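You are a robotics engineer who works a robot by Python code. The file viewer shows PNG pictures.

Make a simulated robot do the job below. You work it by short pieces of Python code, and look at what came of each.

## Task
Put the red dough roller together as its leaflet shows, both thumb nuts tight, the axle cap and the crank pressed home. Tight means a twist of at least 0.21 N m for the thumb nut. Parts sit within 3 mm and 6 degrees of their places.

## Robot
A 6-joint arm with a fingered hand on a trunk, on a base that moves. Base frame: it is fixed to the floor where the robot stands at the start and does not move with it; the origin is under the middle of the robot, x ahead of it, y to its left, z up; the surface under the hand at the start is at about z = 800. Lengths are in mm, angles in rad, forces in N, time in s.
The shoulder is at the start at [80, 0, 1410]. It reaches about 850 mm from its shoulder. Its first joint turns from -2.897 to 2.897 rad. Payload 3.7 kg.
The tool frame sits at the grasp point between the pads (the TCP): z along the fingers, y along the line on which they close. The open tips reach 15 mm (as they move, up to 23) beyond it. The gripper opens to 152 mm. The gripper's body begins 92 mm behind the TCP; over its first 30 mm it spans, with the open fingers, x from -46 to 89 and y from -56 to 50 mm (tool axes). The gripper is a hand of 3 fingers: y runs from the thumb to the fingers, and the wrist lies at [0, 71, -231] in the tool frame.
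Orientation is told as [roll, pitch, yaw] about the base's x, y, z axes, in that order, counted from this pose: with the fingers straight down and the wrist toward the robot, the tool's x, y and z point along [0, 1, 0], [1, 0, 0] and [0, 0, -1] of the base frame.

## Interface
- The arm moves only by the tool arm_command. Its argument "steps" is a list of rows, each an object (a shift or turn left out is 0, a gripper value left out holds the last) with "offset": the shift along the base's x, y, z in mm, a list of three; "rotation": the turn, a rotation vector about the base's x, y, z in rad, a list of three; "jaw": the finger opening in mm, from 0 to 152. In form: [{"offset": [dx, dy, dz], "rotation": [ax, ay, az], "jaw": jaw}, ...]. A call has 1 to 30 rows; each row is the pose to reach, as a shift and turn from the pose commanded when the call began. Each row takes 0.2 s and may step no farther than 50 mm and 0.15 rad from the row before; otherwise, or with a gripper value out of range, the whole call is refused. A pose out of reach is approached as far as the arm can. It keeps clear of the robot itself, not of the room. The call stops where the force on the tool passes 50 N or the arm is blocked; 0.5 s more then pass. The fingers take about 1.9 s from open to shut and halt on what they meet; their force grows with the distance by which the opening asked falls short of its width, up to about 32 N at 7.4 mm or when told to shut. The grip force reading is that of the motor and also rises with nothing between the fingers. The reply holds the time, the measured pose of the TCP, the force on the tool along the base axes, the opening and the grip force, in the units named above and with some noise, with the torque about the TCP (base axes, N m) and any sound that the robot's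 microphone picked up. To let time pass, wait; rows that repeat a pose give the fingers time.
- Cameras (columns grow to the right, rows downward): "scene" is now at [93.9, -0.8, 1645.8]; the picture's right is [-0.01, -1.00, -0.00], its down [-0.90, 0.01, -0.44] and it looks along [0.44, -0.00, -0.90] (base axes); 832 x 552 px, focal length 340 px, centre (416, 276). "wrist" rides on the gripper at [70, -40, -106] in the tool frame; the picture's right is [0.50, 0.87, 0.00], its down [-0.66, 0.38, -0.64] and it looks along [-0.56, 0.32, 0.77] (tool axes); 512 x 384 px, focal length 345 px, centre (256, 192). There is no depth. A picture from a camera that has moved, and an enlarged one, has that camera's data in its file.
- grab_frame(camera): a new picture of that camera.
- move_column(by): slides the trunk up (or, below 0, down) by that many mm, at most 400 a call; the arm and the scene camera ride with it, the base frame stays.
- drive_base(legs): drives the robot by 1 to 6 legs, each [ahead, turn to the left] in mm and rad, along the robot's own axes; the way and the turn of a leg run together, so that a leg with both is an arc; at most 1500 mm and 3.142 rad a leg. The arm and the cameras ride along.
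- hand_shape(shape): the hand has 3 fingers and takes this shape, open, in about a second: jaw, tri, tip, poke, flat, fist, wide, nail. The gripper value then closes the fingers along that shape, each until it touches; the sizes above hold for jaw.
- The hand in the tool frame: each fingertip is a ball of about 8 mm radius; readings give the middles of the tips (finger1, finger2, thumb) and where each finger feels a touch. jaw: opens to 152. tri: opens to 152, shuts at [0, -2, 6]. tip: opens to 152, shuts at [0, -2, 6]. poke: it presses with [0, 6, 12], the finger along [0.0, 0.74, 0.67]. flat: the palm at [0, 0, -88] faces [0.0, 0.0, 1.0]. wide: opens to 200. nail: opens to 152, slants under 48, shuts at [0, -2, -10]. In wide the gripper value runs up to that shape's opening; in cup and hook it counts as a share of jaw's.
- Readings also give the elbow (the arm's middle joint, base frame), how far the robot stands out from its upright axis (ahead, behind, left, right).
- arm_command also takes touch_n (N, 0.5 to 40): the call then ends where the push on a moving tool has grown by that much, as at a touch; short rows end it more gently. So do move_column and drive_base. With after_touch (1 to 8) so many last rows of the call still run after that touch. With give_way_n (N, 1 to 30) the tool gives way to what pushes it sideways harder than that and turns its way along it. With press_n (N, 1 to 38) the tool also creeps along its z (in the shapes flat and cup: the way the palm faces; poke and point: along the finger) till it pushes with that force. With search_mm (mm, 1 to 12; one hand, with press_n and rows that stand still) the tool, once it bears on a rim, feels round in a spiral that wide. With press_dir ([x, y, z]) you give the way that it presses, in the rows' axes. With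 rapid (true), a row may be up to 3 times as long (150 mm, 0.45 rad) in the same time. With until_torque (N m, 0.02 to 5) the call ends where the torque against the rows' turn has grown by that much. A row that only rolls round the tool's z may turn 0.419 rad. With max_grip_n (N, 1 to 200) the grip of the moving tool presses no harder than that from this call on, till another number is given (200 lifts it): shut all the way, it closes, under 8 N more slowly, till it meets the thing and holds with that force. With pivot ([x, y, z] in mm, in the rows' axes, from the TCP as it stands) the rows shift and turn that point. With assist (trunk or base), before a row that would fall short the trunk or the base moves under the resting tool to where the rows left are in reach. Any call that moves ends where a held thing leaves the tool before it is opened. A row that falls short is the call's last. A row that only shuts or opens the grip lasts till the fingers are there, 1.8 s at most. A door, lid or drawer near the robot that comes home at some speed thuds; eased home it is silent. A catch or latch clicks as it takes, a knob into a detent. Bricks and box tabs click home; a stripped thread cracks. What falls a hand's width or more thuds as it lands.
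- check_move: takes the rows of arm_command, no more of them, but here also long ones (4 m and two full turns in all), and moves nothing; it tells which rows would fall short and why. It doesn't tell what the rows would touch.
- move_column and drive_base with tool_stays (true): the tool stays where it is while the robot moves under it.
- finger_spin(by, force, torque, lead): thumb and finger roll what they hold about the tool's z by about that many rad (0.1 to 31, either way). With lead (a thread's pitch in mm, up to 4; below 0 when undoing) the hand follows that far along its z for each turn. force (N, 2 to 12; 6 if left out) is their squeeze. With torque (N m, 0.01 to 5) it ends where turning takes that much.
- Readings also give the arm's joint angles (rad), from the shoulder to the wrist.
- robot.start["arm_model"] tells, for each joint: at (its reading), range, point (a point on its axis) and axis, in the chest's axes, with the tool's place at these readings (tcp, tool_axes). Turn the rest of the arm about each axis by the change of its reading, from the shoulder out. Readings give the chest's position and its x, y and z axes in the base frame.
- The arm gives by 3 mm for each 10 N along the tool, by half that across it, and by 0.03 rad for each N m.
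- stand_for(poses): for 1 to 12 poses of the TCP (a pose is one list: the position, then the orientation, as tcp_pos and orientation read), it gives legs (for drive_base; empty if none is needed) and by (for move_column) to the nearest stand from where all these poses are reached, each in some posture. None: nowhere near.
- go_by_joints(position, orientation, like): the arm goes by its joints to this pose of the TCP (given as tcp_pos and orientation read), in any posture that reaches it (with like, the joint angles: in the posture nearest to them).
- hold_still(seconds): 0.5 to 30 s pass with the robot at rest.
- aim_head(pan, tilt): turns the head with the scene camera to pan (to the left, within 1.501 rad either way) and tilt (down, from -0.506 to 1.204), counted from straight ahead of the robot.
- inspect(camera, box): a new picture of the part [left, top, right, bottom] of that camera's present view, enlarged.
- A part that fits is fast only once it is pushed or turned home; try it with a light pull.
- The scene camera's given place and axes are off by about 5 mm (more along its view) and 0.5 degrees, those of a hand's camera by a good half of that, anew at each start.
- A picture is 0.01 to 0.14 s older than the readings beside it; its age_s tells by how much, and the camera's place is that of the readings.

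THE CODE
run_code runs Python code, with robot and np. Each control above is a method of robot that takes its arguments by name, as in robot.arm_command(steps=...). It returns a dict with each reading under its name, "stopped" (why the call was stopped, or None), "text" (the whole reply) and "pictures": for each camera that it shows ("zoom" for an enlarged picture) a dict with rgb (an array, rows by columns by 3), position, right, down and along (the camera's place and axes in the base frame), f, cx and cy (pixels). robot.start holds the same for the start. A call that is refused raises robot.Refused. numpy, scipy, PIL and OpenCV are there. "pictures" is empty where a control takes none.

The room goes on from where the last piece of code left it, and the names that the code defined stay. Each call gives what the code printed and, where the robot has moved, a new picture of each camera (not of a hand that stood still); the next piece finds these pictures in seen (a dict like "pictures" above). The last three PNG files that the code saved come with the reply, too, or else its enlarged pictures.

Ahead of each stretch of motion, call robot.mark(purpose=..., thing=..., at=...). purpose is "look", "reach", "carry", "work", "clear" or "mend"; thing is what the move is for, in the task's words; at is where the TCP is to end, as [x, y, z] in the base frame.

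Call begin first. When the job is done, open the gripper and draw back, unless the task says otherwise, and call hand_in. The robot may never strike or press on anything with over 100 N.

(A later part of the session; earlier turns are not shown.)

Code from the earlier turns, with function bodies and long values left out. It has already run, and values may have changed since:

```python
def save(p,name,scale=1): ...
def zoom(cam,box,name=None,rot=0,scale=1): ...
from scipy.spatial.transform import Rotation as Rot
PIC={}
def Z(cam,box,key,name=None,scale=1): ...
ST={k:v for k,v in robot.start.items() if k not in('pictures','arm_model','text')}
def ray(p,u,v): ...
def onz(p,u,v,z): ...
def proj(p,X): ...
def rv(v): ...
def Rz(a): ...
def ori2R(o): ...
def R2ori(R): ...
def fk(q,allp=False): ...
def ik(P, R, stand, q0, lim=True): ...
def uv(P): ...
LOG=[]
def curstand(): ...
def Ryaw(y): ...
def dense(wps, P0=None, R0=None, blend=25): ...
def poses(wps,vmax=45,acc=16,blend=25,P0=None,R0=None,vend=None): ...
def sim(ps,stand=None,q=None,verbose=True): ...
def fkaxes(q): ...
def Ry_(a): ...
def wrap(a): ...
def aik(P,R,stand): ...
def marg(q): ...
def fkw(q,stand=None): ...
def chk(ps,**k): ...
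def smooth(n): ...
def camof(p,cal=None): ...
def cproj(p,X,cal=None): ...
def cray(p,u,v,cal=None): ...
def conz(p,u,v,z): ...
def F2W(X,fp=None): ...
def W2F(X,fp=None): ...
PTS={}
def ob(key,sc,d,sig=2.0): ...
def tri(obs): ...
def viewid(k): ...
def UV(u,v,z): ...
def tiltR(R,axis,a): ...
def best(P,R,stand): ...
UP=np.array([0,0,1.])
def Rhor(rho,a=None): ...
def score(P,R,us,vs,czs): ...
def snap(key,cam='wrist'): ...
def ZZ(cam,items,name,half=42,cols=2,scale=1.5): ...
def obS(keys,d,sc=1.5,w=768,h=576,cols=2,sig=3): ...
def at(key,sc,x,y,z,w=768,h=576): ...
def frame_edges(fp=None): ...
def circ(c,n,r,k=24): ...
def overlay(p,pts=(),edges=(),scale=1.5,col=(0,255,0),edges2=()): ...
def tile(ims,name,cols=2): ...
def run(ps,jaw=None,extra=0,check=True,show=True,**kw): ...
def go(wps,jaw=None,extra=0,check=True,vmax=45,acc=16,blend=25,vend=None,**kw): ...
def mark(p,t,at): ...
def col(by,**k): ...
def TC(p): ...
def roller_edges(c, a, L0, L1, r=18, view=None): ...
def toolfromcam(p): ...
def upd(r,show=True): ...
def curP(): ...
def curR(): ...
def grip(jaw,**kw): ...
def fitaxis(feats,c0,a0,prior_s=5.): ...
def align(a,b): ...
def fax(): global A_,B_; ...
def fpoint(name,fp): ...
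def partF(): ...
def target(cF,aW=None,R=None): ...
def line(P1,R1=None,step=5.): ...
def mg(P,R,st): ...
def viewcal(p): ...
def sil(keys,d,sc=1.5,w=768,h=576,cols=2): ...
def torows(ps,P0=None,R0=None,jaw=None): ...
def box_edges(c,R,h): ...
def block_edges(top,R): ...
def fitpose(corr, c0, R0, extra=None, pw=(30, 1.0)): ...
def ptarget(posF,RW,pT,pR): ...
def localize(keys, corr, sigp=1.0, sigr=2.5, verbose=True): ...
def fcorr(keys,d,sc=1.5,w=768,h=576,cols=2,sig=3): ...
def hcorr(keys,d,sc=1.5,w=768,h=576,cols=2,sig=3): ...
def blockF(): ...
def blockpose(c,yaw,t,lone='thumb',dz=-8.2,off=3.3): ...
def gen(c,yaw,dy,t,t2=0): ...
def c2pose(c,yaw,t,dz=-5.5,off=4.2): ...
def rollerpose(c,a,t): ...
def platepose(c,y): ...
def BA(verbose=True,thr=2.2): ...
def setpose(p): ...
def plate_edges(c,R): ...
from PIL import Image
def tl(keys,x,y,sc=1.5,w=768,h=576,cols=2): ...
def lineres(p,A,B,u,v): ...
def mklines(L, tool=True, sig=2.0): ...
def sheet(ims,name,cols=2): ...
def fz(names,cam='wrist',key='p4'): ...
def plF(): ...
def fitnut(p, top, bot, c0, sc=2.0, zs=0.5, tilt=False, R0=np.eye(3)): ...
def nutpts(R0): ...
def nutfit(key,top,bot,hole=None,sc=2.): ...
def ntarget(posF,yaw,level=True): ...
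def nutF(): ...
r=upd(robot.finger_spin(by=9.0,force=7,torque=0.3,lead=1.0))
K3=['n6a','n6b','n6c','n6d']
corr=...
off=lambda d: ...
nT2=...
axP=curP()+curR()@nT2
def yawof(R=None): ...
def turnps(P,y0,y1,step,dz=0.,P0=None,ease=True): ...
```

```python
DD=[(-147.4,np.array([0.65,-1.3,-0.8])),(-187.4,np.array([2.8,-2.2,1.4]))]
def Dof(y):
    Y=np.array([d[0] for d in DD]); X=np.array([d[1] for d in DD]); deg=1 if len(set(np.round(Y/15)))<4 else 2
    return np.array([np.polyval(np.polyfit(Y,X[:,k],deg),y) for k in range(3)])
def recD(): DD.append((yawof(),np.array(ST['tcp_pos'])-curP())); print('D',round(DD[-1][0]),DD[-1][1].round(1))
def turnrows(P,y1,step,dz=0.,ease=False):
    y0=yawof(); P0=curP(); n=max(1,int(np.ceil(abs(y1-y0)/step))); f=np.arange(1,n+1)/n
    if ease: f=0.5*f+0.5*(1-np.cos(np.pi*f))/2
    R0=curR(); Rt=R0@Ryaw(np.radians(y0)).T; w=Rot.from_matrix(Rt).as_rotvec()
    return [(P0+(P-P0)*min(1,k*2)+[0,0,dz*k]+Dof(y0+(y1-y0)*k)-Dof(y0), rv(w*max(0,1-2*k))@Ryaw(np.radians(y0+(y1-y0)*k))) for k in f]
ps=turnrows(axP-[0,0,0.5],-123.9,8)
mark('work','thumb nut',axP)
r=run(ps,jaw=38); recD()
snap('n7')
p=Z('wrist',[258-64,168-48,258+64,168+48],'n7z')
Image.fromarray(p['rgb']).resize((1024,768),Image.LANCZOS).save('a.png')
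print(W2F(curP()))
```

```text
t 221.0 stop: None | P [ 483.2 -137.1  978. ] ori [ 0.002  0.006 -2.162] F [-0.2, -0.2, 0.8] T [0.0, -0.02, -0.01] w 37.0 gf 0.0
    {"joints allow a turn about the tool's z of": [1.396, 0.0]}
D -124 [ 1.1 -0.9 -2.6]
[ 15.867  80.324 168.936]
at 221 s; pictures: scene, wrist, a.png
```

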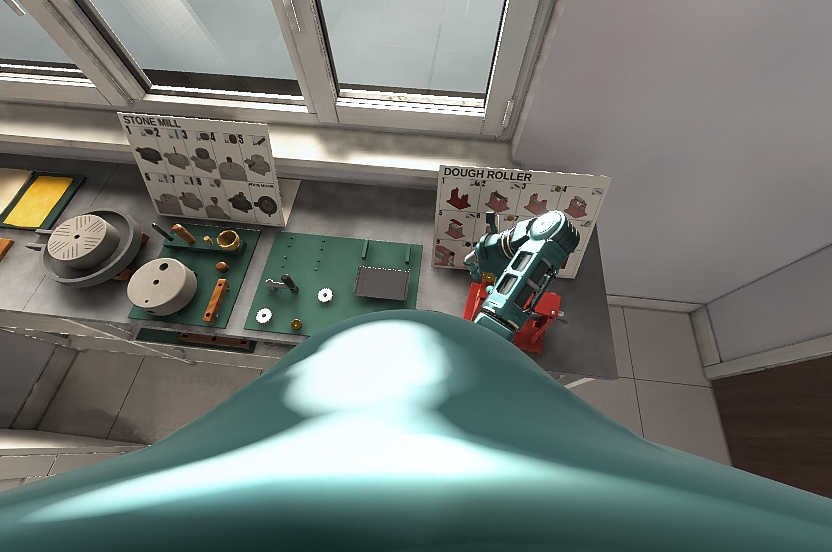

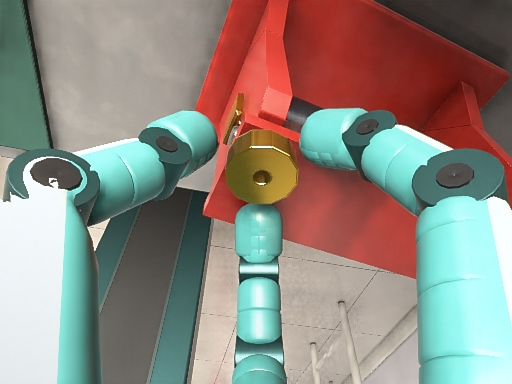

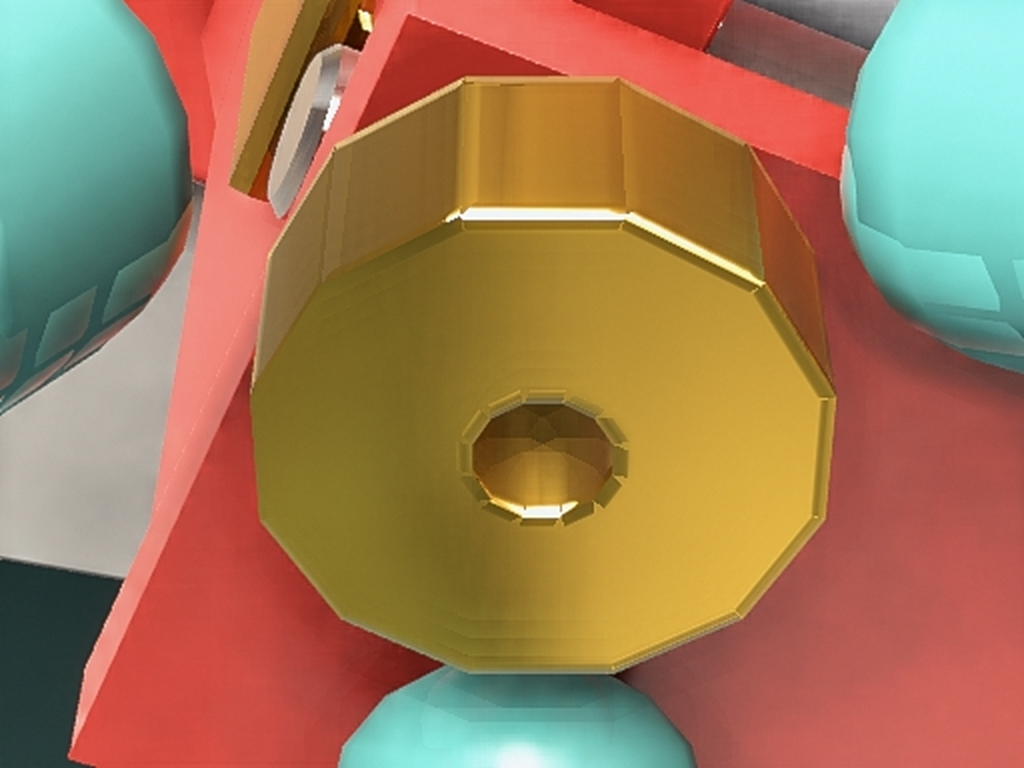

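```python
nT2,nR2=nutfit('n7z',{0:(460,211),1:(626,213),2:(764,283),3:(835,398),4:(824,517),5:(742,616),6:(615,671),7:(469,670),8:(342,616),9:(260,518),10:(250,397)},{0:(464,77),1:(619,78),2:(750,146),11:(334,147),10:(268,257)},hole=(543,457))
print('true P',axP-curR()@nT2, 'cam P',curP(),'reading',ST['tcp_pos'])
for L in LOG[-8:]:
    print({k:L[k] for k in ('time_s','tcp_pos','orientation')} if isinstance(L,dict) else L)
```

```text
res [ 0.2  0.9 -0.2  0.1 -0.1 -0.3 -0.1 -0.9  0.   0.2  0.   0.3 -0.5  0.3  0.1  0.6 -0.1  0.4  0.2  0.1  0.2 -0.3  0.4  0.4 -0.2 -0.1 -0.9 -0.7  0.7 -0.7  0.3
 -0.7 -0.3  0.3] sd [0.177 0.114 0.289 0.006 0.007 0.004]
[ 3.738 -0.649 -4.293] [-0.324  0.521  0.281]
true P [ 483.58  -136.501  976.744] cam P [ 483.238 -137.062  978.009] reading [484.3, -138.0, 975.4]
{'time_s': 150.3, 'tcp_pos': [509.1, 232.0, 867.8], 'orientation': [-0.003, 0.001, -2.005]}
{'time_s': 151.7, 'tcp_pos': [508.4, 230.3, 828.2], 'orientation': [-0.004, -0.001, -2.105]}
{'time_s': 152.9, 'tcp_pos': [508.1, 230.4, 827.9], 'orientation': [-0.004, -0.001, -2.105]}
{'time_s': 156.1, 'tcp_pos': [485.7, -138.3, 998.2], 'orientation': [0.003, -0.005, -2.572]}
{'time_s': 158.1, 'tcp_pos': [485.9, -140.8, 983.6], 'orientation': [0.004, 0.007, -2.573]}
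{'time_s': 159.3, 'tcp_pos': [486.0, -139.8, 981.1], 'orientation': [0.005, 0.007, -2.573]}
{'time_s': 219.1, 'tcp_pos': [489.3, -140.2, 977.6], 'orientation': [-0.025, 0.001, 3.012]}
{'time_s': 221.0, 'tcp_pos': [484.3, -138.0, 975.4], 'orientation': [0.001, 0.006, -2.162]}
at 221 s; pictures: none, as the robot has not moved
```

```python
ST['P']=axP-curR()@nT2
DD=[(-124,np.array([0.7,-1.5,-1.0])),(-147.4,np.array([0.9,-1.4,-0.8])),(-187.4,np.array([2.2,-2.1,0.4]))]
d=axP-[0,0,0.5]-curP()
r=upd(robot.arm_command(steps=[{'offset':list(d)},{'offset':list(d),'jaw':0.},{'offset':list(d),'jaw':0.}],max_grip_n=8)); print(r['fingertips'])
ps=turnrows(curP(),-207.5,8,dz=-0.4)
r=run(ps,until_torque=0.1); print(r['fingertips'])
snap('n8')
p=Z('wrist',[258-64,168-48,258+64,168+48],'n8z')
Image.fromarray(p['rgb']).resize((1024,768),Image.LANCZOS).save('a.png')
print(W2F(curP()),yawof())
```

```text
t 222.4 stop: None | P [ 487.6 -137.2  981. ] ori [-0.001  0.007 -2.167] F [1.2, 0.6, 1.9] T [-0.02, -0.03, 0.03] w 22.1 gf 5.7
    {'mean force': [1.17, 0.3, 0.36], 'touch': [[11.9, 6.4, 6.4], [-12.0, 6.7, 6.5], [-0.2, -13.3, 6.0]], "joints allow a turn about the tool's z of": [1.396, 0.0]}
[[16.6, 10.3, 5.9], [-17.4, 9.7, 5.5], [-0.6, -18.5, 5.0]]
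t 225.0 stop: None | P [ 488.7 -139.5  981.5] ori [-0.004 -0.002  2.663] F [-2.5, 0.5, -2.4] T [0.01, 0.0, 0.05] w 21.5 gf 7.4
    {'touch': [[12.8, 7.1, 6.3], [-12.9, 7.2, 5.6], [-0.4, -12.0, 5.9]], "joints allow a turn about the tool's z of": [0.0, -1.571]}
[[16.6, 10.3, 5.9], [-18.4, 10.4, 6.1], [0.0, -18.0, 5.9]]
[ 21.874  80.657 172.419] -207.4217308598341
at 225 s; pictures: scene, wrist, a.png
```

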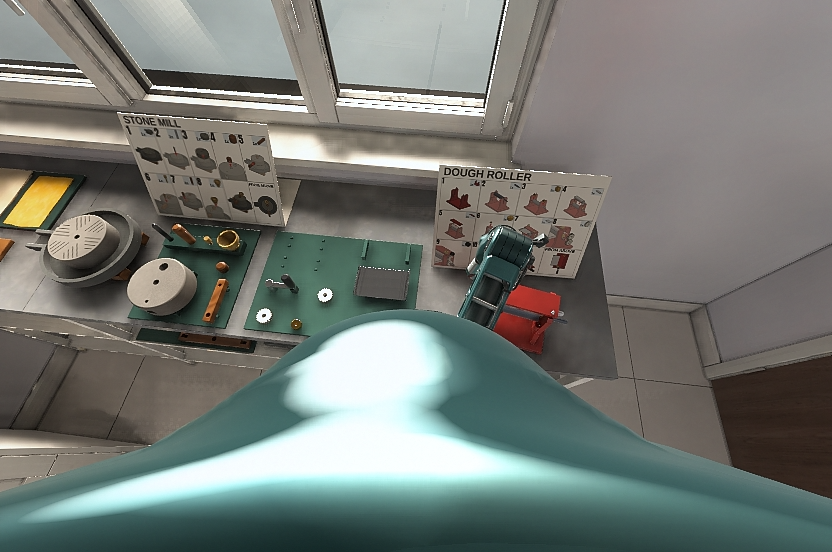

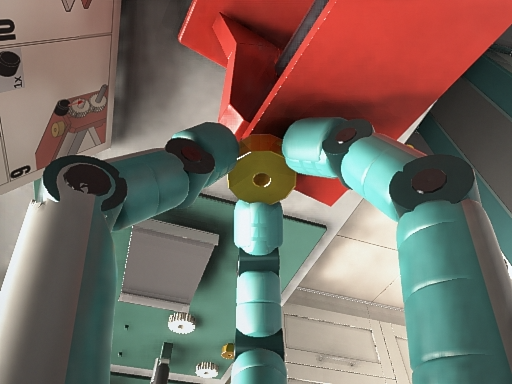

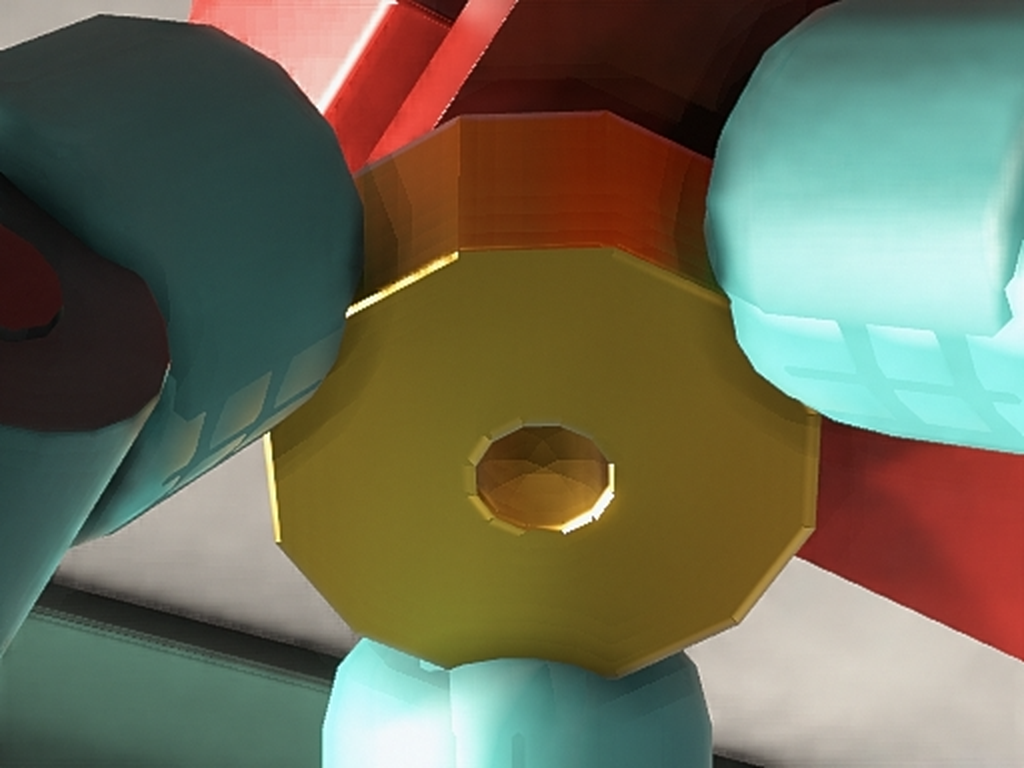

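```python
nT2,nR2=nutfit('n8z',{0:(458,251),1:(611,247),4:(815,529),5:(739,624),9:(275,543)},{0:(460,115),1:(607,111)},hole=(543,477))
print('nut top F',W2F(curP()+curR()@nT2),'true P (xy)',axP-curR()@nT2,'reading',ST['tcp_pos'])
def stroke(P,y0,y1,g=8,tq=0.1,step=8,dz=-0.4,openw=36):
    # open, swing back, grip, turn
    upd(robot.arm_command(steps=[{'jaw':float(openw)}]),False)
    ps=turnrows(P,y0,8.4)
    r=run(ps,show=False)
    r=upd(robot.arm_command(steps=[{'jaw':0.}]*2,max_grip_n=g),False); print('grip',r['gripper_width'],r['grip_force'],r['contact_force'],r['fingertips'],W2F(curP()).round(1))
    r=run(turnrows(curP(),y1,step,dz=dz),until_torque=tq); print(r['fingertips'],W2F(curP()).round(1),round(yawof(),1))
    return r
```

```text
res [-0.7  0.   0.8 -0.1 -0.1 -0.3  0.2 -0.   0.  -0.4 -0.   0.2 -0.   0.1 -0.2  0.5] sd [0.308 0.198 0.5   0.01  0.011 0.006]
[ 0.066  1.561 -0.42 ] [-0.166 -0.244  1.937]
nut top F [ 20.314  80.589 172.843] true P (xy) [ 488.439 -138.721  980.625] reading [489.2, -139.9, 980.1]
at 225 s; pictures: none, as the robot has not moved
```

```python
DD=[(-124,np.array([0.8,-1.3,-0.8])),(-207,np.array([0.8,-1.3,-0.8]))]
ST['P']=axP-curR()@nT2
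mark('work','thumb nut',axP-[0,0,1])
for k in range(2):
    r=stroke(axP-[0,0,0.9+0.4*k],-118.5,-207.5)
    if r['stopped'] or r['wrist_torque'][2]>0.1: break
snap('n9')
K3=['n9a','n9b','n9c','n9d']
ZZ('wrist',dict(zip(K3,[(258,110),(230,36),(340,36),(258,168)])),'b.png',half=48)
```

```text
grip 24.8 7.9 [0.2, 0.3, 0.2] [[16.5, 10.4, 4.8], [-16.7, 9.9, 6.0], [0.7, -18.4, 5.5]] [ 19.3  81.6 172.7]
t 233.5 stop: None | P [ 486.7 -138.4  981.6] ori [-0.006  0.003  2.665] F [0.0, -0.7, -0.3] T [-0.02, 0.03, -0.03] w 25.3 gf 7.5
    {'touch': [[11.6, 6.4, 4.3], [-12.6, 6.4, 5.5], [0.8, -13.5, 4.4]], "joints allow a turn about the tool's z of": [0.0, -1.571]}
[[16.5, 10.4, 4.8], [-16.7, 9.9, 6.0], [-0.7, -18.9, 4.8]] [ 19.5  80.7 172.5] -207.3
grip 23.9 5.9 [-0.6, 0.1, 1.1] [[18.9, 8.8, 6.0], [-17.0, 9.7, 6.5], [0.2, -18.8, 5.2]] [ 18.7  82.5 170. ]
t 241.4 stop: None | P [ 488.  -137.5  979.4] ori [-0.006  0.002  2.663] F [2.1, -0.7, -0.1] T [-0.05, -0.05, 0.03] w 24.3 gf 8.0
    {'touch': [[12.4, 7.6, 5.4], [-10.4, 5.8, 5.7], [-0.5, -13.6, 5.4]], "joints allow a turn about the tool's z of": [0.0, -1.571]}
[[18.9, 8.8, 6.0], [-15.9, 9.2, 5.7], [0.2, -19.7, 6.2]] [ 20.3  82.1 170.3] -207.4
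at 241 s; pictures: scene, wrist, b.png
```

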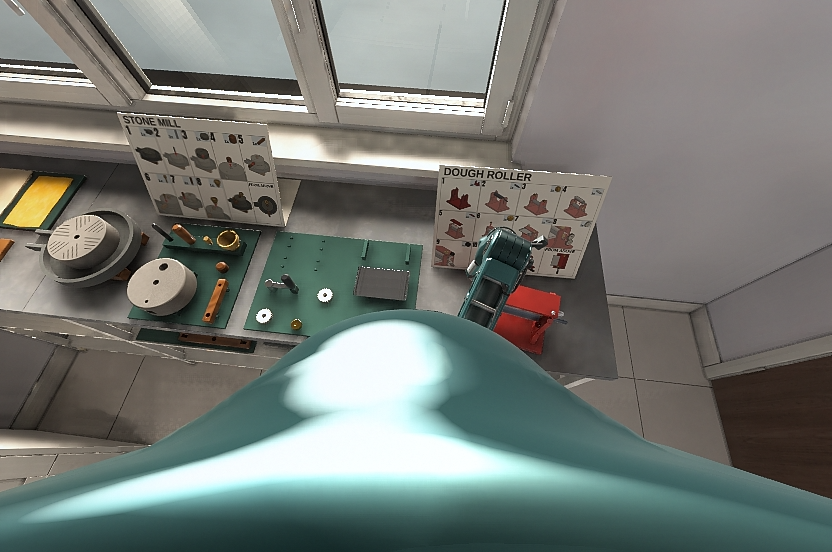

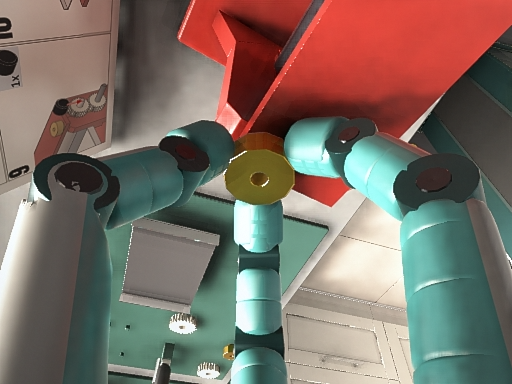

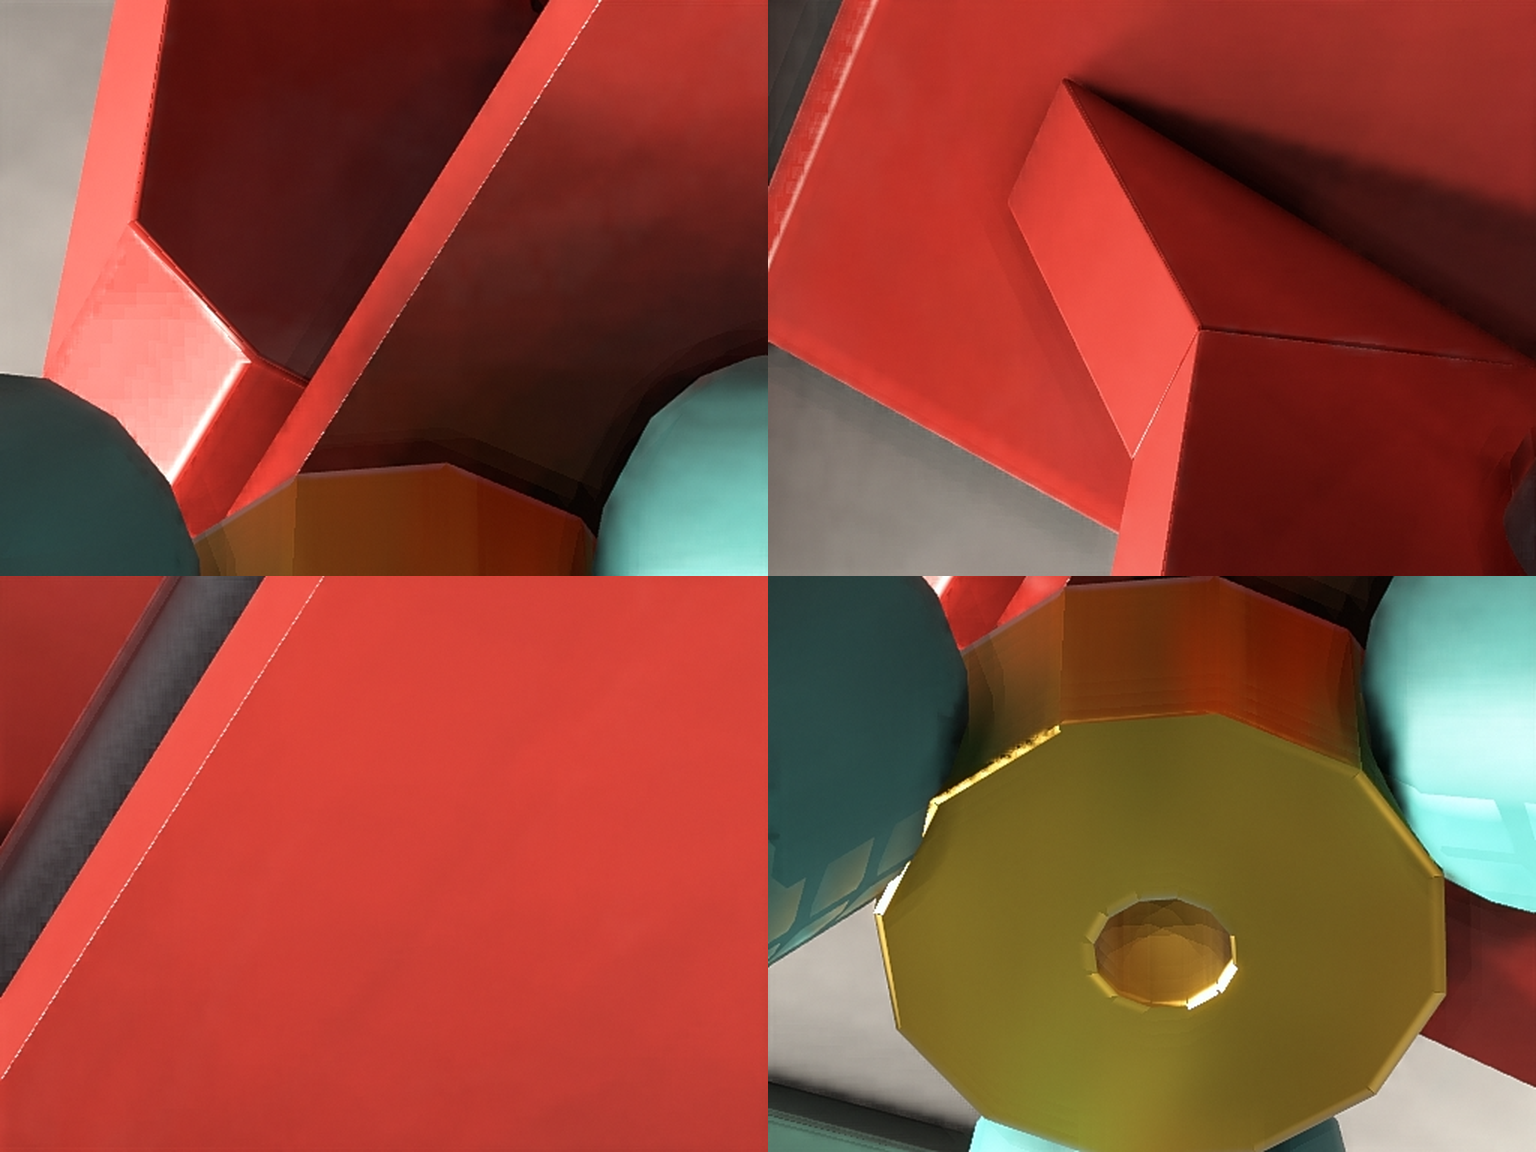

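```python
corr=fcorr(K3,[('F.L.top.i.f',(257,355)),('F.L.ch.i.f',(134,221)),('F.L.knee.o.f',(1132,458)),('F.L.knee.i.f',(1200,330)),('F.L.foot.i.f',(1069,79)),('F.L.foot.o.f',(1009,205))])
localize(K3,corr)
nT2,nR2=nutfit('n9d',off({0:(1060,724),1:(1214,712),2:(1360,770),3:(1444,875),4:(1444,994),5:(1376,1094),11:(931,801),10:(876,913),9:(897,1030)}),off({0:(1064,587),1:(1216,577),2:(1348,627)}),hole=(1165-768,951-576),sc=1.5)
print(W2F(curP()+curR()@nT2))
def axisz(key,x,y,sx,sy,sc=1.5):
    p=PIC[key]; zs=np.arange(160,185,0.05); q=cproj(p,np.array([F2W((sx,sy,z)) for z in zs]),viewcal(p))*sc; e=np.hypot(q[:,0]-x,q[:,1]-y); return zs[e.argmin()].round(2),e.min().round(1)
print(axisz('n5d',1138-768,991-576,19.95,81),axisz('n6d',1153-768,1058-576,19.95,81),axisz('n9d',1165-768,951-576,19.95,81))
```

```text
view res [-0.5  0.1  0.2 -0.5  0.9  1.   0.9 -0.2 -1.3  0.2 -0.2 -0.5] err [ 0.4 -0.1 -0.  -0.6  0.4 -0.3] shift [-0.38 -0.27 -0.03]
res [-1.2  0.3  1.5  0.5  0.2 -0.3 -0.5 -0.6  1.  -0.7  0.3 -0.2  0.1 -0.4 -0.6 -0.1  0.2 -0.6  0.6  0.1 -0.7 -0.5 -0.   1.5 -0.7  0.9] sd [0.164 0.104 0.267 0.006 0.006 0.004]
[ 1.22  -0.189 -2.375] [-0.482 -0.241  5.204]
[ 20.104  80.579 172.631]
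(np.float64(174.0), np.float64(5.4)) (np.float64(172.25), np.float64(0.6)) (np.float64(171.9), np.float64(3.2))
at 241 s; pictures: none, as the robot has not moved
```

```python
c=cproj(PIC['n9'],PTS['nut1']-[0,0,9])[0]; print(c)
p=Z('wrist',[round(c[0]-24),round(c[1]-18),round(c[0]+24),round(c[1]+18)],'n9e')
E=circ(PTS['nut1'],UP,14)+circ(PTS['nut1']-[0,0,12],UP,14)+circ(PTS['nut1']-[0,0,17.3],UP,6)
sheet([overlay(p,scale=1.5),overlay(p,edges=E,scale=1.5)],'a.png')
print([k for k in PIC if PIC[k]['cam']=='wrist' and len(PIC[k]['rgb'])][:200])
```

```text
[231.344 350.349]
['w0_base', 'W0', 'W1', 'w1_frame', 'w1_tray', 'w1_plate', 'w1_blk2', 'w1_cap', 'w1_nut2', 'w1_base', 'W2', 'w2_gear1', 'w2_gear2', 'w2_nb', 'w2_nut2', 'w2_dL', 'w2_dR', 'w2_crank', 'w2_cap', 'w2_trF', 'w2_trN', 'w3_gear1', 'w3_gear2', 'w3_nb', 'w3_blk2', 'W4', 'W5', 'w5_gear1', 'w5_gear2', 'w5_nb', 'w5_mat', 'W6', 'W7', 'W8', 'w8_a', 'w8_b', 'w8_c', 'w8_d', 'W9', 'w9_L', 'w9_R', 'w9_L2', 'w9_R2', 'w9_a', 'w9_b', 'w9_c', 'w9_d', 'W10', 'W11', 'w11_L', 'w11_R', 'w11_La', 'w11_Ra', 'w11_fL', 'w11_fR', 'W12', 'w12_b', 'W12b', 'w12_c', 'W13', 'w13_b', 'W14', 'w14_b', 'W15', 'w15_b', 'w15_c', 'w16_c', 'w17_c', 'w18_c', 'w19_c', 'W20', 'w20_b', 'w20_f', 'W21', 'w21_b', 'w21_f', 'W22', 'w22_b', 'w22_f', 'w23_f', 'W24', 'w24_b', 'w25_c', 'w26_c', 'W27', 'w27_b', 'w27_f', 'W28', 'w28_b', 'w28_f', 'w29_f', 'W30', 'W31', 'W32', 'W33', 'w33_L', 'w33_R', 'w33_a', 'w33_c', 'w33_m1', 'w33_m2', 'W34', 'w34_L', 'w34_R', 'w34_a', 'w34_c', 'W35', 'W36', 'w36_tL', 'w36_tR', 'w36_nL', 'w36_nR', 'w36_pL', 'w36_pR', 'w36_pN', 'w36_pF', 'W37', 'p0', 'p1', 'p2', 'p2a', 'p2b', 'p2c', 'p2d', 'p2e', 'p2f', 'p2g', 'p2h', 'p3', 'p3a', 'p3b', 'p3c', 'p3d', 'p3e', 'p3f', 'p3g', 'p3h', 'p4', 'p4a', 'p4b', 'p4c', 'p4d', 'p5a', 'p5b',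 'n0', 'n0z', 'n1', 'n1z', 'n2', 'n2z', 'n3', 'n3a', 'n3b', 'n3c', 'n3d', 'n4', 'n4a', 'n4b', 'n4c', 'n4d', 'n5', 'n5a', 'n5b', 'n5c', 'n5d', 'n6', 'n6a', 'n6b', 'n6c', 'n6d', 'n7', 'n7z', 'n8', 'n8z', 'n9', 'n9a', 'n9b', 'n9c', 'n9d', 'n9e']
at 241 s; pictures: a.png
```

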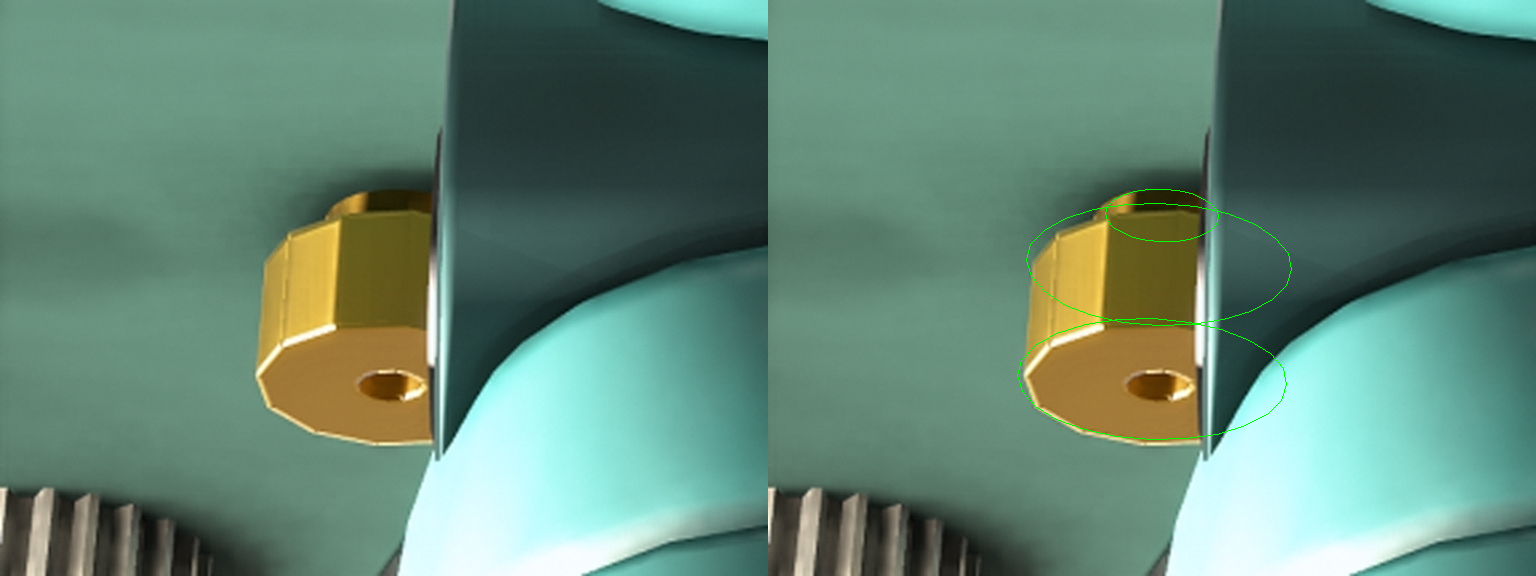

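```python
def backrows(P,y0,openw=36,step=15):
    # first row: open and correct the place and the lean; then pure rolls
    y=yawof(); R0=curR(); Rl=Ryaw(np.radians(y)); d=P-curP(); n=int(np.ceil(abs(y0-y)/step))
    rows=[{'offset':list(d),'rotation':list(Rot.from_matrix(Rl@R0.T).as_rotvec()),'jaw':float(openw)}]
    for k in range(1,n+1): rows.append({'offset':list(d),'rotation':list(Rot.from_matrix(Ryaw(np.radians(y+(y0-y)*k/n))@R0.T).as_rotvec())})
    return rows
def fwdrows(y1,step=8.4,dz=-0.3,nclose=3,d=np.zeros(3)):
    y=yawof(); n=int(np.ceil(abs(y1-y)/step))
    rows=[{'offset':list(d+[0,0,-0.03*k]),'rotation':[0,0,-0.002*k],'jaw':0.} for k in range(1,nclose+1)]
    for k in range(1,n+1): rows.append({'offset':list(d+[0,0,-0.1+dz*k/n]),'rotation':[0,0,float(np.radians(y1-y)*k/n)]})
    return rows
def stroke(P,y0=-118.5,y1=-207.5,g=9,tq=0.1,step=8.4,**kw):
    try: r=upd(robot.arm_command(steps=backrows(P,y0)),False)
    except robot.Refused as e:
        print('refused',e); r=upd(robot.arm_command(steps=backrows(P,y0,step=8.4)),False)
    print('back',r['time_s'],r['stopped'],W2F(curP()).round(1),round(yawof(),1),r['contact_force'])
    r=upd(robot.arm_command(steps=fwdrows(y1,step),max_grip_n=g,until_torque=tq,**kw)); print('  ',r['fingertips'],W2F(curP()).round(1),round(yawof(),1))
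    return r
for k in range(2):
    r=stroke(F2W((19.95,81,171.5)),dz=None) if False else stroke(F2W((19.95,81,171.5)),press_n=2)
    if r['stopped'] or r['wrist_torque'][2]>0.1: break
snap('n10')
K3=['n10a','n10b','n10c','n10d']
ZZ('wrist',dict(zip(K3,[(258,110),(230,36),(340,36),(258,168)])),'b.png',half=48)
```

```text
back 243.3 None [ 19.3  81.1 169.4] -118.5 [0.0, 0.8, 0.8]
t 246.5 stop: None | P [ 488.  -138.4  978.2] ori [-0.001 -0.     2.659] F [4.9, 0.6, 2.5] T [-0.01, -0.03, -0.02] w 22.9 gf 9.3
    {'touch': [[11.9, 7.7, 5.6], [-11.9, 6.3, 5.3], [0.4, -13.9, 6.2]], "joints allow a turn about the tool's z of": [0.0, -1.571]}
   [[16.4, 9.9, 6.3], [-16.8, 9.1, 6.5], [-0.1, -18.5, 6.3]] [ 20.7  81.3 169.1] -207.7
back 248.4 None [ 17.4  82.7 172. ] -118.4 [-0.7, -0.1, 0.6]
t 251.7 stop: None | P [ 487.6 -136.3  978.2] ori [0.005 0.007 2.657] F [4.3, -0.1, 1.5] T [-0.02, -0.03, 0.06] w 23.3 gf 9.2
    {'touch': [[12.3, 7.5, 5.9], [-10.3, 6.0, 5.8], [1.2, -13.6, 6.4]], "joints allow a turn about the tool's z of": [0.0, -1.571]}
   [[17.6, 9.8, 6.6], [-16.1, 8.6, 4.7], [0.3, -19.1, 5.7]] [ 19.4  83.  169.1] -207.8
at 252 s; pictures: scene, wrist, b.png
```

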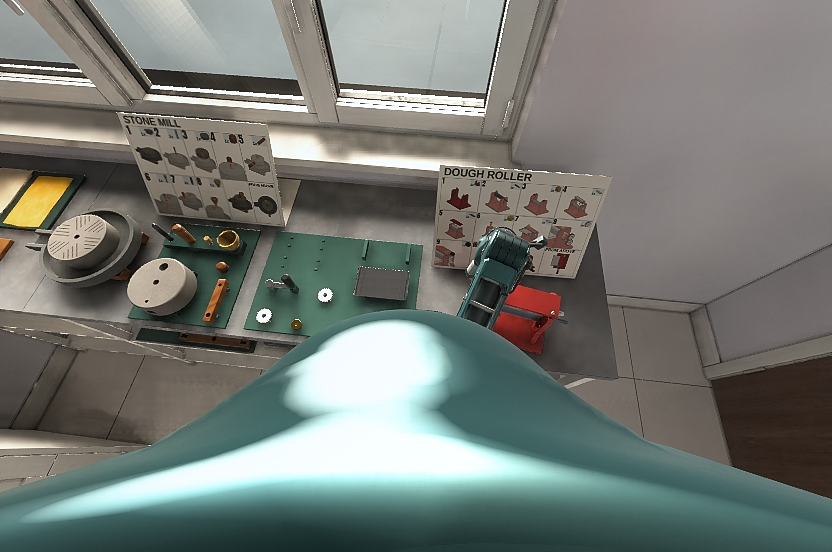

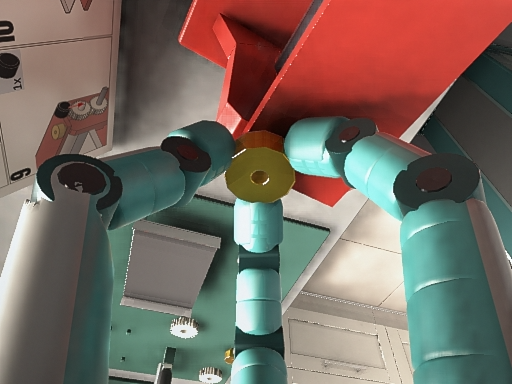

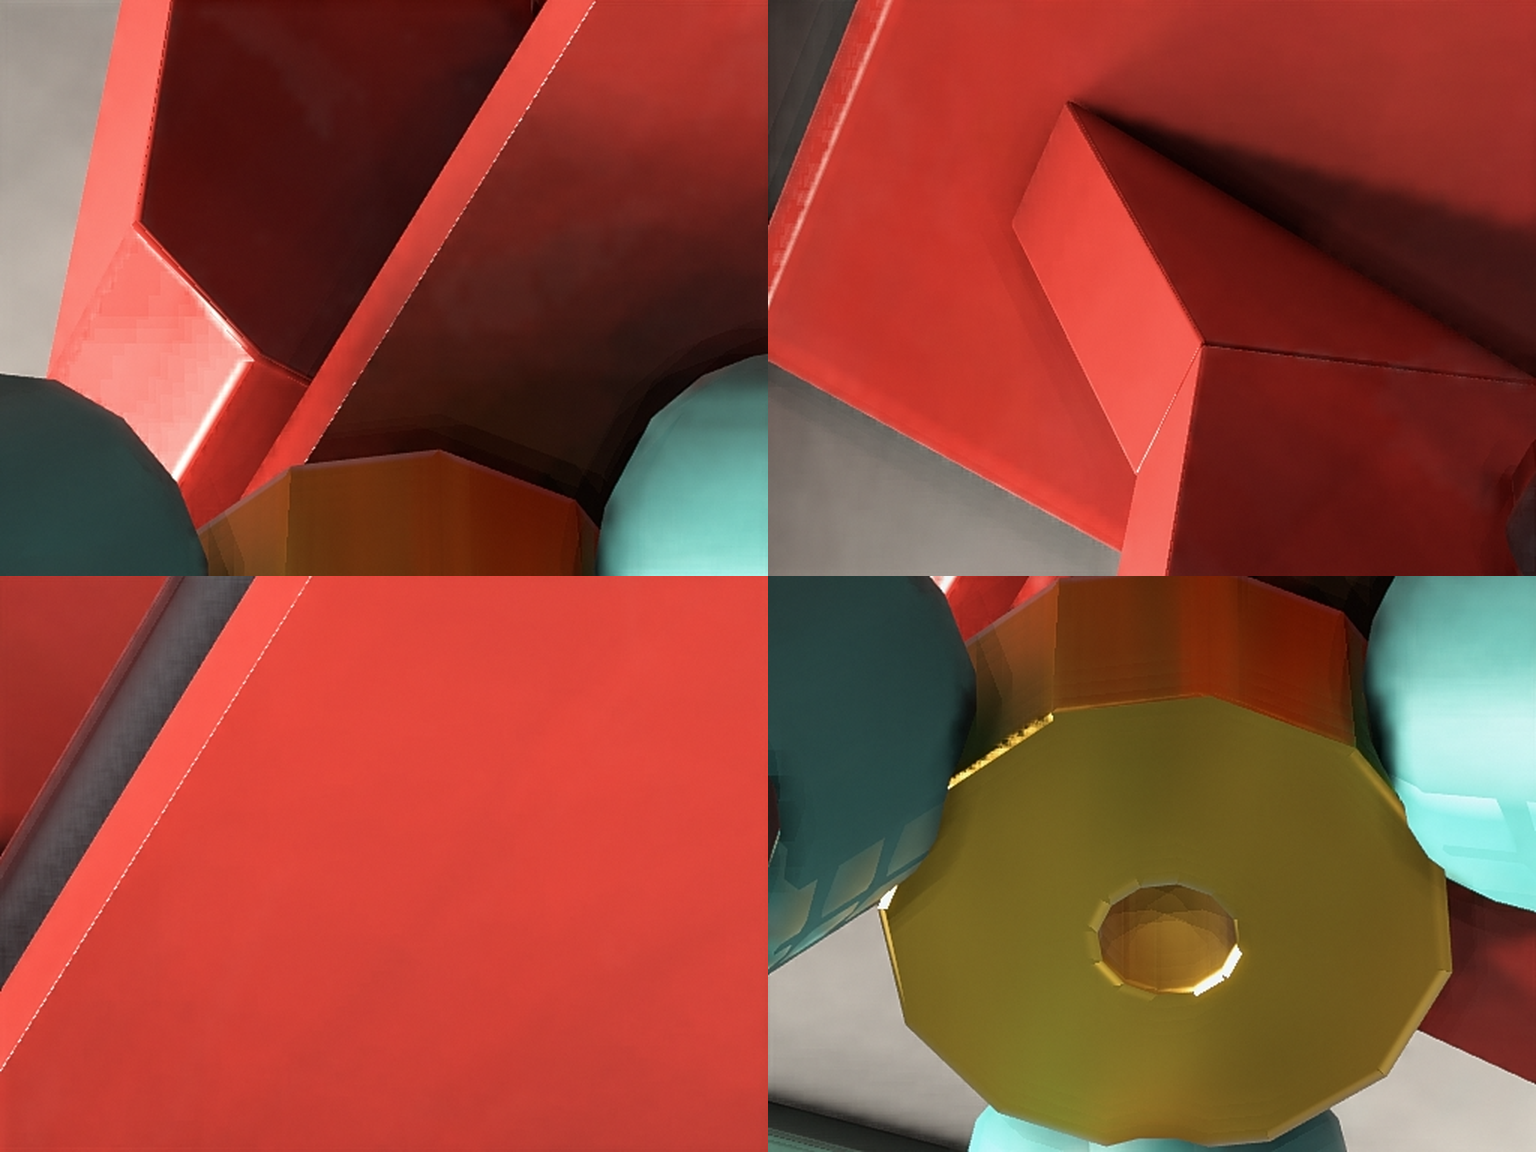

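```python
corr=fcorr(K3,[('F.L.top.i.f',(259,354)),('F.L.ch.i.f',(138,223)),('F.L.knee.o.f',(1136,474)),('F.L.knee.i.f',(1203,346)),('F.L.foot.i.f',(1071,101)),('F.L.foot.o.f',(1012,226))])
localize(K3,corr)
print(axisz('n10d',1168-768,938-576,19.95,81))
for k in range(3):
    r=stroke(F2W((19.95,81,170.8)))
    if r['stopped'] or r['wrist_torque'][2]>0.1: break
snap('n11')
K3=['n11a','n11b','n11c','n11d']
ZZ('wrist',dict(zip(K3,[(258,110),(230,36),(340,36),(258,168)])),'b.png',half=48)
```

```text
view res [ 0.   0.5 -0.3 -0.6  0.7  0.9  0.8 -0.6 -1.1  0.  -0.1 -0.3] err [-0.1 -0.2 -0.6  0.6 -0.3 -0.4] shift [ 0.44 -0.42  0.29]
(np.float64(171.05), np.float64(0.1))
back 253.6 None [ 17.1  79.4 170.5] -118.0 [-0.1, -0.4, 0.4]
t 256.8 stop: None | P [ 486.2 -136.2  978. ] ori [-0.001 -0.007  2.66 ] F [0.1, 4.8, -0.7] T [0.05, -0.03, 0.02] w 24.0 gf 9.4
    {'touch': [[13.0, 4.8, 5.3], [-10.8, 4.7, 5.4], [1.1, -15.7, 6.3]], "joints allow a turn about the tool's z of": [0.0, -1.571]}
   [[17.4, 10.0, 5.9], [-15.1, 9.4, 4.6], [0.1, -20.8, 5.6]] [ 18.1  82.4 169. ] -207.6
back 258.8 None [ 19.6  77.6 171.8] -118.5 [0.1, 0.3, 0.7]
t 262.0 stop: None | P [ 485.6 -138.7  980.1] ori [-0.001  0.     2.658] F [-3.8, 3.7, -0.1] T [0.05, 0.01, 0.07] w 24.5 gf 8.6
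    {'touch': [[10.0, 4.9, 5.9], [-12.0, 7.6, 5.7], [-0.1, -16.6, 6.3]], "joints allow a turn about the tool's z of": [0.0, -1.571]}
   [[14.3, 9.0, 6.0], [-16.2, 10.2, 6.6], [-0.6, -22.2, 5.4]] [ 18.7  80.  171.1] -207.7
back 264.0 None [ 20.3  77.6 171.8] -118.6 [0.0, 0.1, 0.4]
t 267.3 stop: None | P [ 485.1 -140.2  978.7] ori [-0.    -0.005  2.662] F [-4.9, 1.6, 1.1] T [0.01, 0.02, 0.02] w 25.4 gf 8.5
    {'touch': [[10.2, 7.9, 5.1], [-12.3, 5.7, 6.2], [1.6, -14.9, 5.6]], "joints allow a turn about the tool's z of": [0.0, -1.571]}
   [[15.4, 8.7, 4.9], [-16.4, 9.3, 6.4], [-0.2, -21.2, 5.4]] [ 18.9  78.4 169.6] -207.5
at 267 s; pictures: scene, wrist, b.png
```

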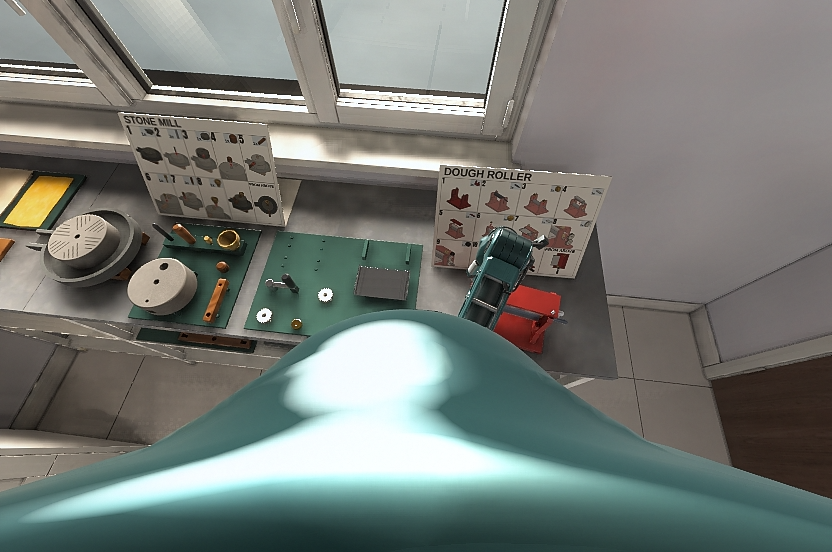

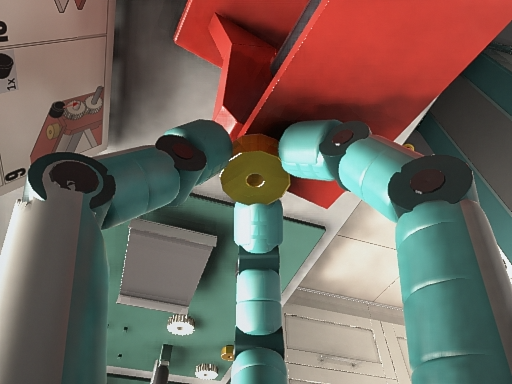

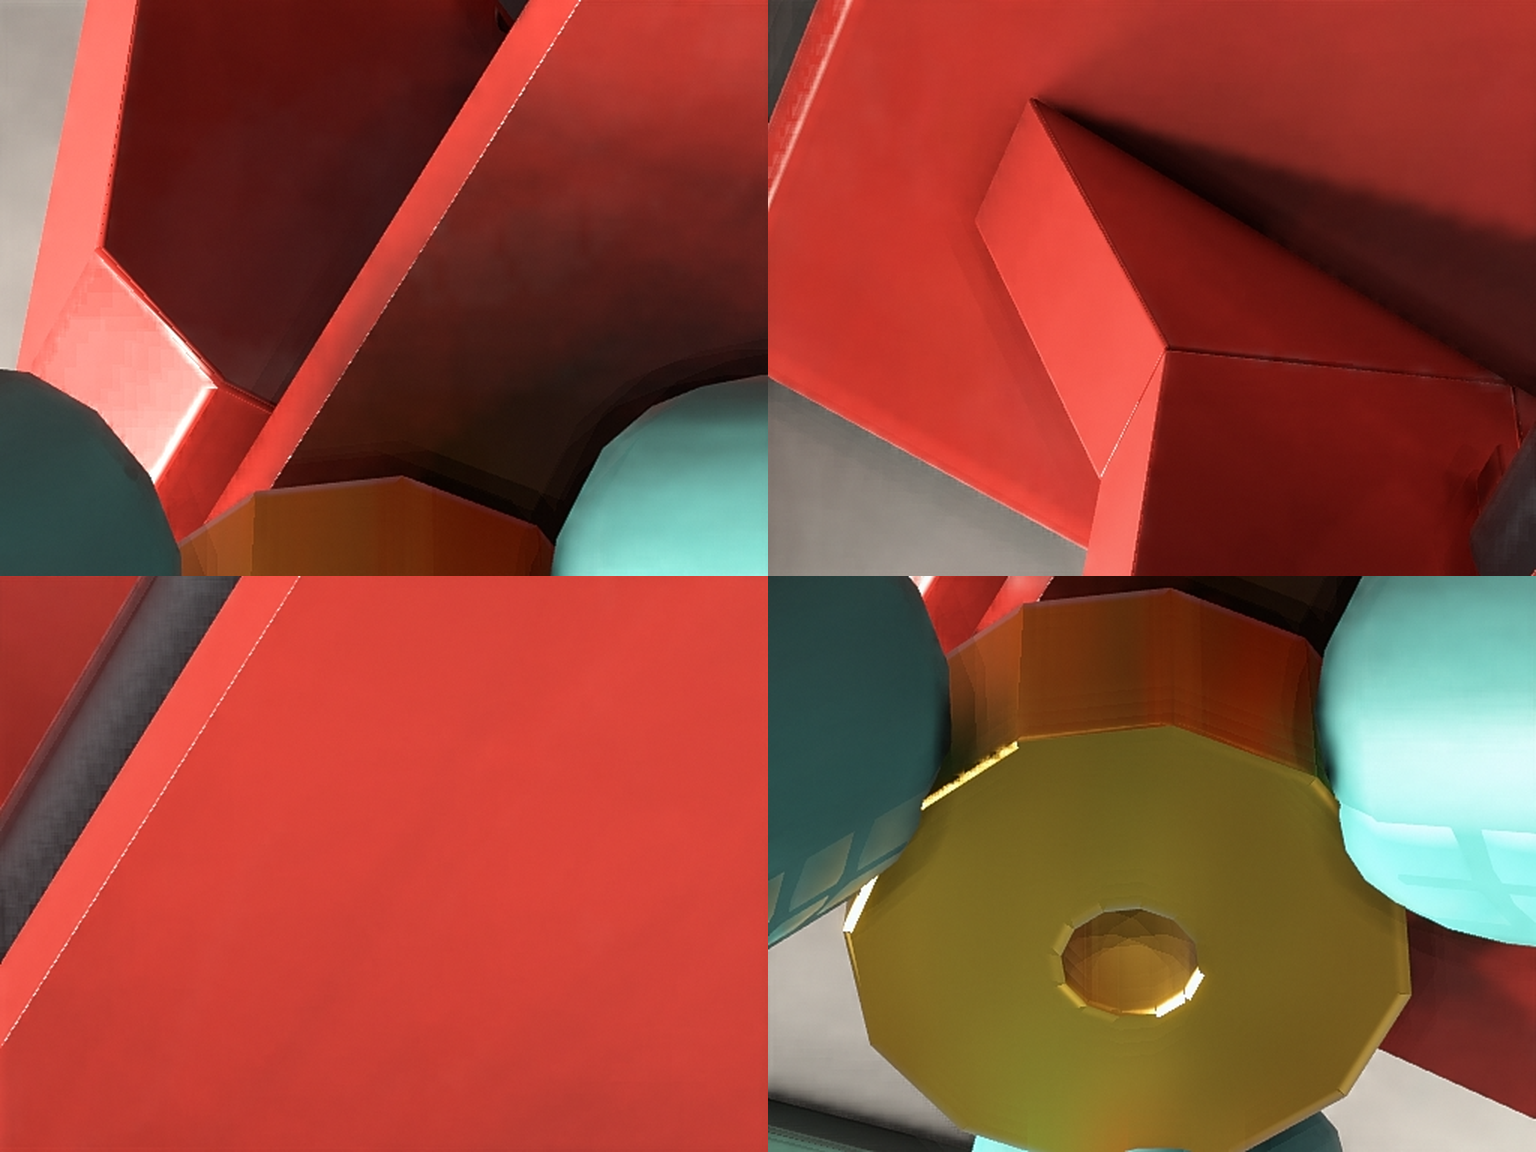

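```python
corr=fcorr(K3,[('F.L.top.i.f',(223,382)),('F.L.ch.i.f',(102,247)),('F.L.knee.o.f',(1100,478)),('F.L.knee.i.f',(1167,349)),('F.L.foot.i.f',(1033,98)),('F.L.foot.o.f',(975,222))])
localize(K3,corr)
print(axisz('n11d',1129-768,962-576,19.95,81), W2F(curP()))
for L in LOG[-12:]: print(L['time_s'],L['tcp_pos'],W2F(np.array(L['tcp_pos'])).round(1),L['orientation'],L.get('chest position'))
```

```text
view res [-0.3 -0.2 -0.4 -0.2  0.8  0.8  0.6  0.  -0.7  0.   0.1 -0.1] err [-1.   0.7  0.5 -2.6  0.3  0.1] shift [0.28 1.48 0.26]
(np.float64(170.75), np.float64(0.9)) [ 19.215  79.9   169.908]
238.5 [486.5, -138.1, 977.8] [ 19.2  80.9 168.7] [0.005, 0.002, -2.074] [82.1, 112.5, 1470.8]
241.4 [487.1, -137.3, 977.1] [ 19.4  81.9 168. ] [-0.008, 0.002, 2.662] [81.7, 113.5, 1469.0]
243.3 [488.3, -139.5, 979.4] [ 21.5  80.5 170.3] [0.008, -0.001, -2.064] [81.4, 113.4, 1468.9]
246.5 [488.1, -137.5, 978.3] [ 20.4  82.2 169.2] [-0.001, -0.002, 2.657] [81.9, 114.0, 1469.0]
248.4 [485.5, -138.9, 978.0] [ 18.7  79.7 168.9] [0.008, -0.003, -2.068] [81.3, 113.8, 1468.9]
251.7 [488.1, -138.1, 977.1] [ 20.7  81.6 168. ] [0.004, 0.008, 2.658] [82.0, 114.3, 1469.4]
253.6 [485.8, -139.2, 978.3] [ 19.1  79.6 169.2] [0.001, -0.009, -2.06] [82.2, 113.6, 1469.9]
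256.8 [486.2, -137.8, 977.1] [ 18.8  81.  168. ] [-0.002, -0.007, 2.66] [80.4, 115.6, 1469.9]
258.8 [486.5, -141.8, 980.0] [ 20.9  77.6 170.9] [0.001, -0.003, -2.068] [81.6, 114.1, 1471.0]
262.0 [484.5, -139.6, 978.7] [ 18.2  78.7 169.6] [-0.002, 0.002, 2.659] [79.2, 114.5, 1469.3]
264.0 [487.8, -142.5, 978.1] [ 22.4  77.6 169. ] [0.002, -0.001, -2.069] [80.2, 113.6, 1469.5]
267.3 [486.8, -140.3, 977.8] [ 20.5  79.1 168.7] [-0.002, -0.005, 2.661] [79.8, 114.2, 1468.2]
at 267 s; pictures: none, as the robot has not moved
```

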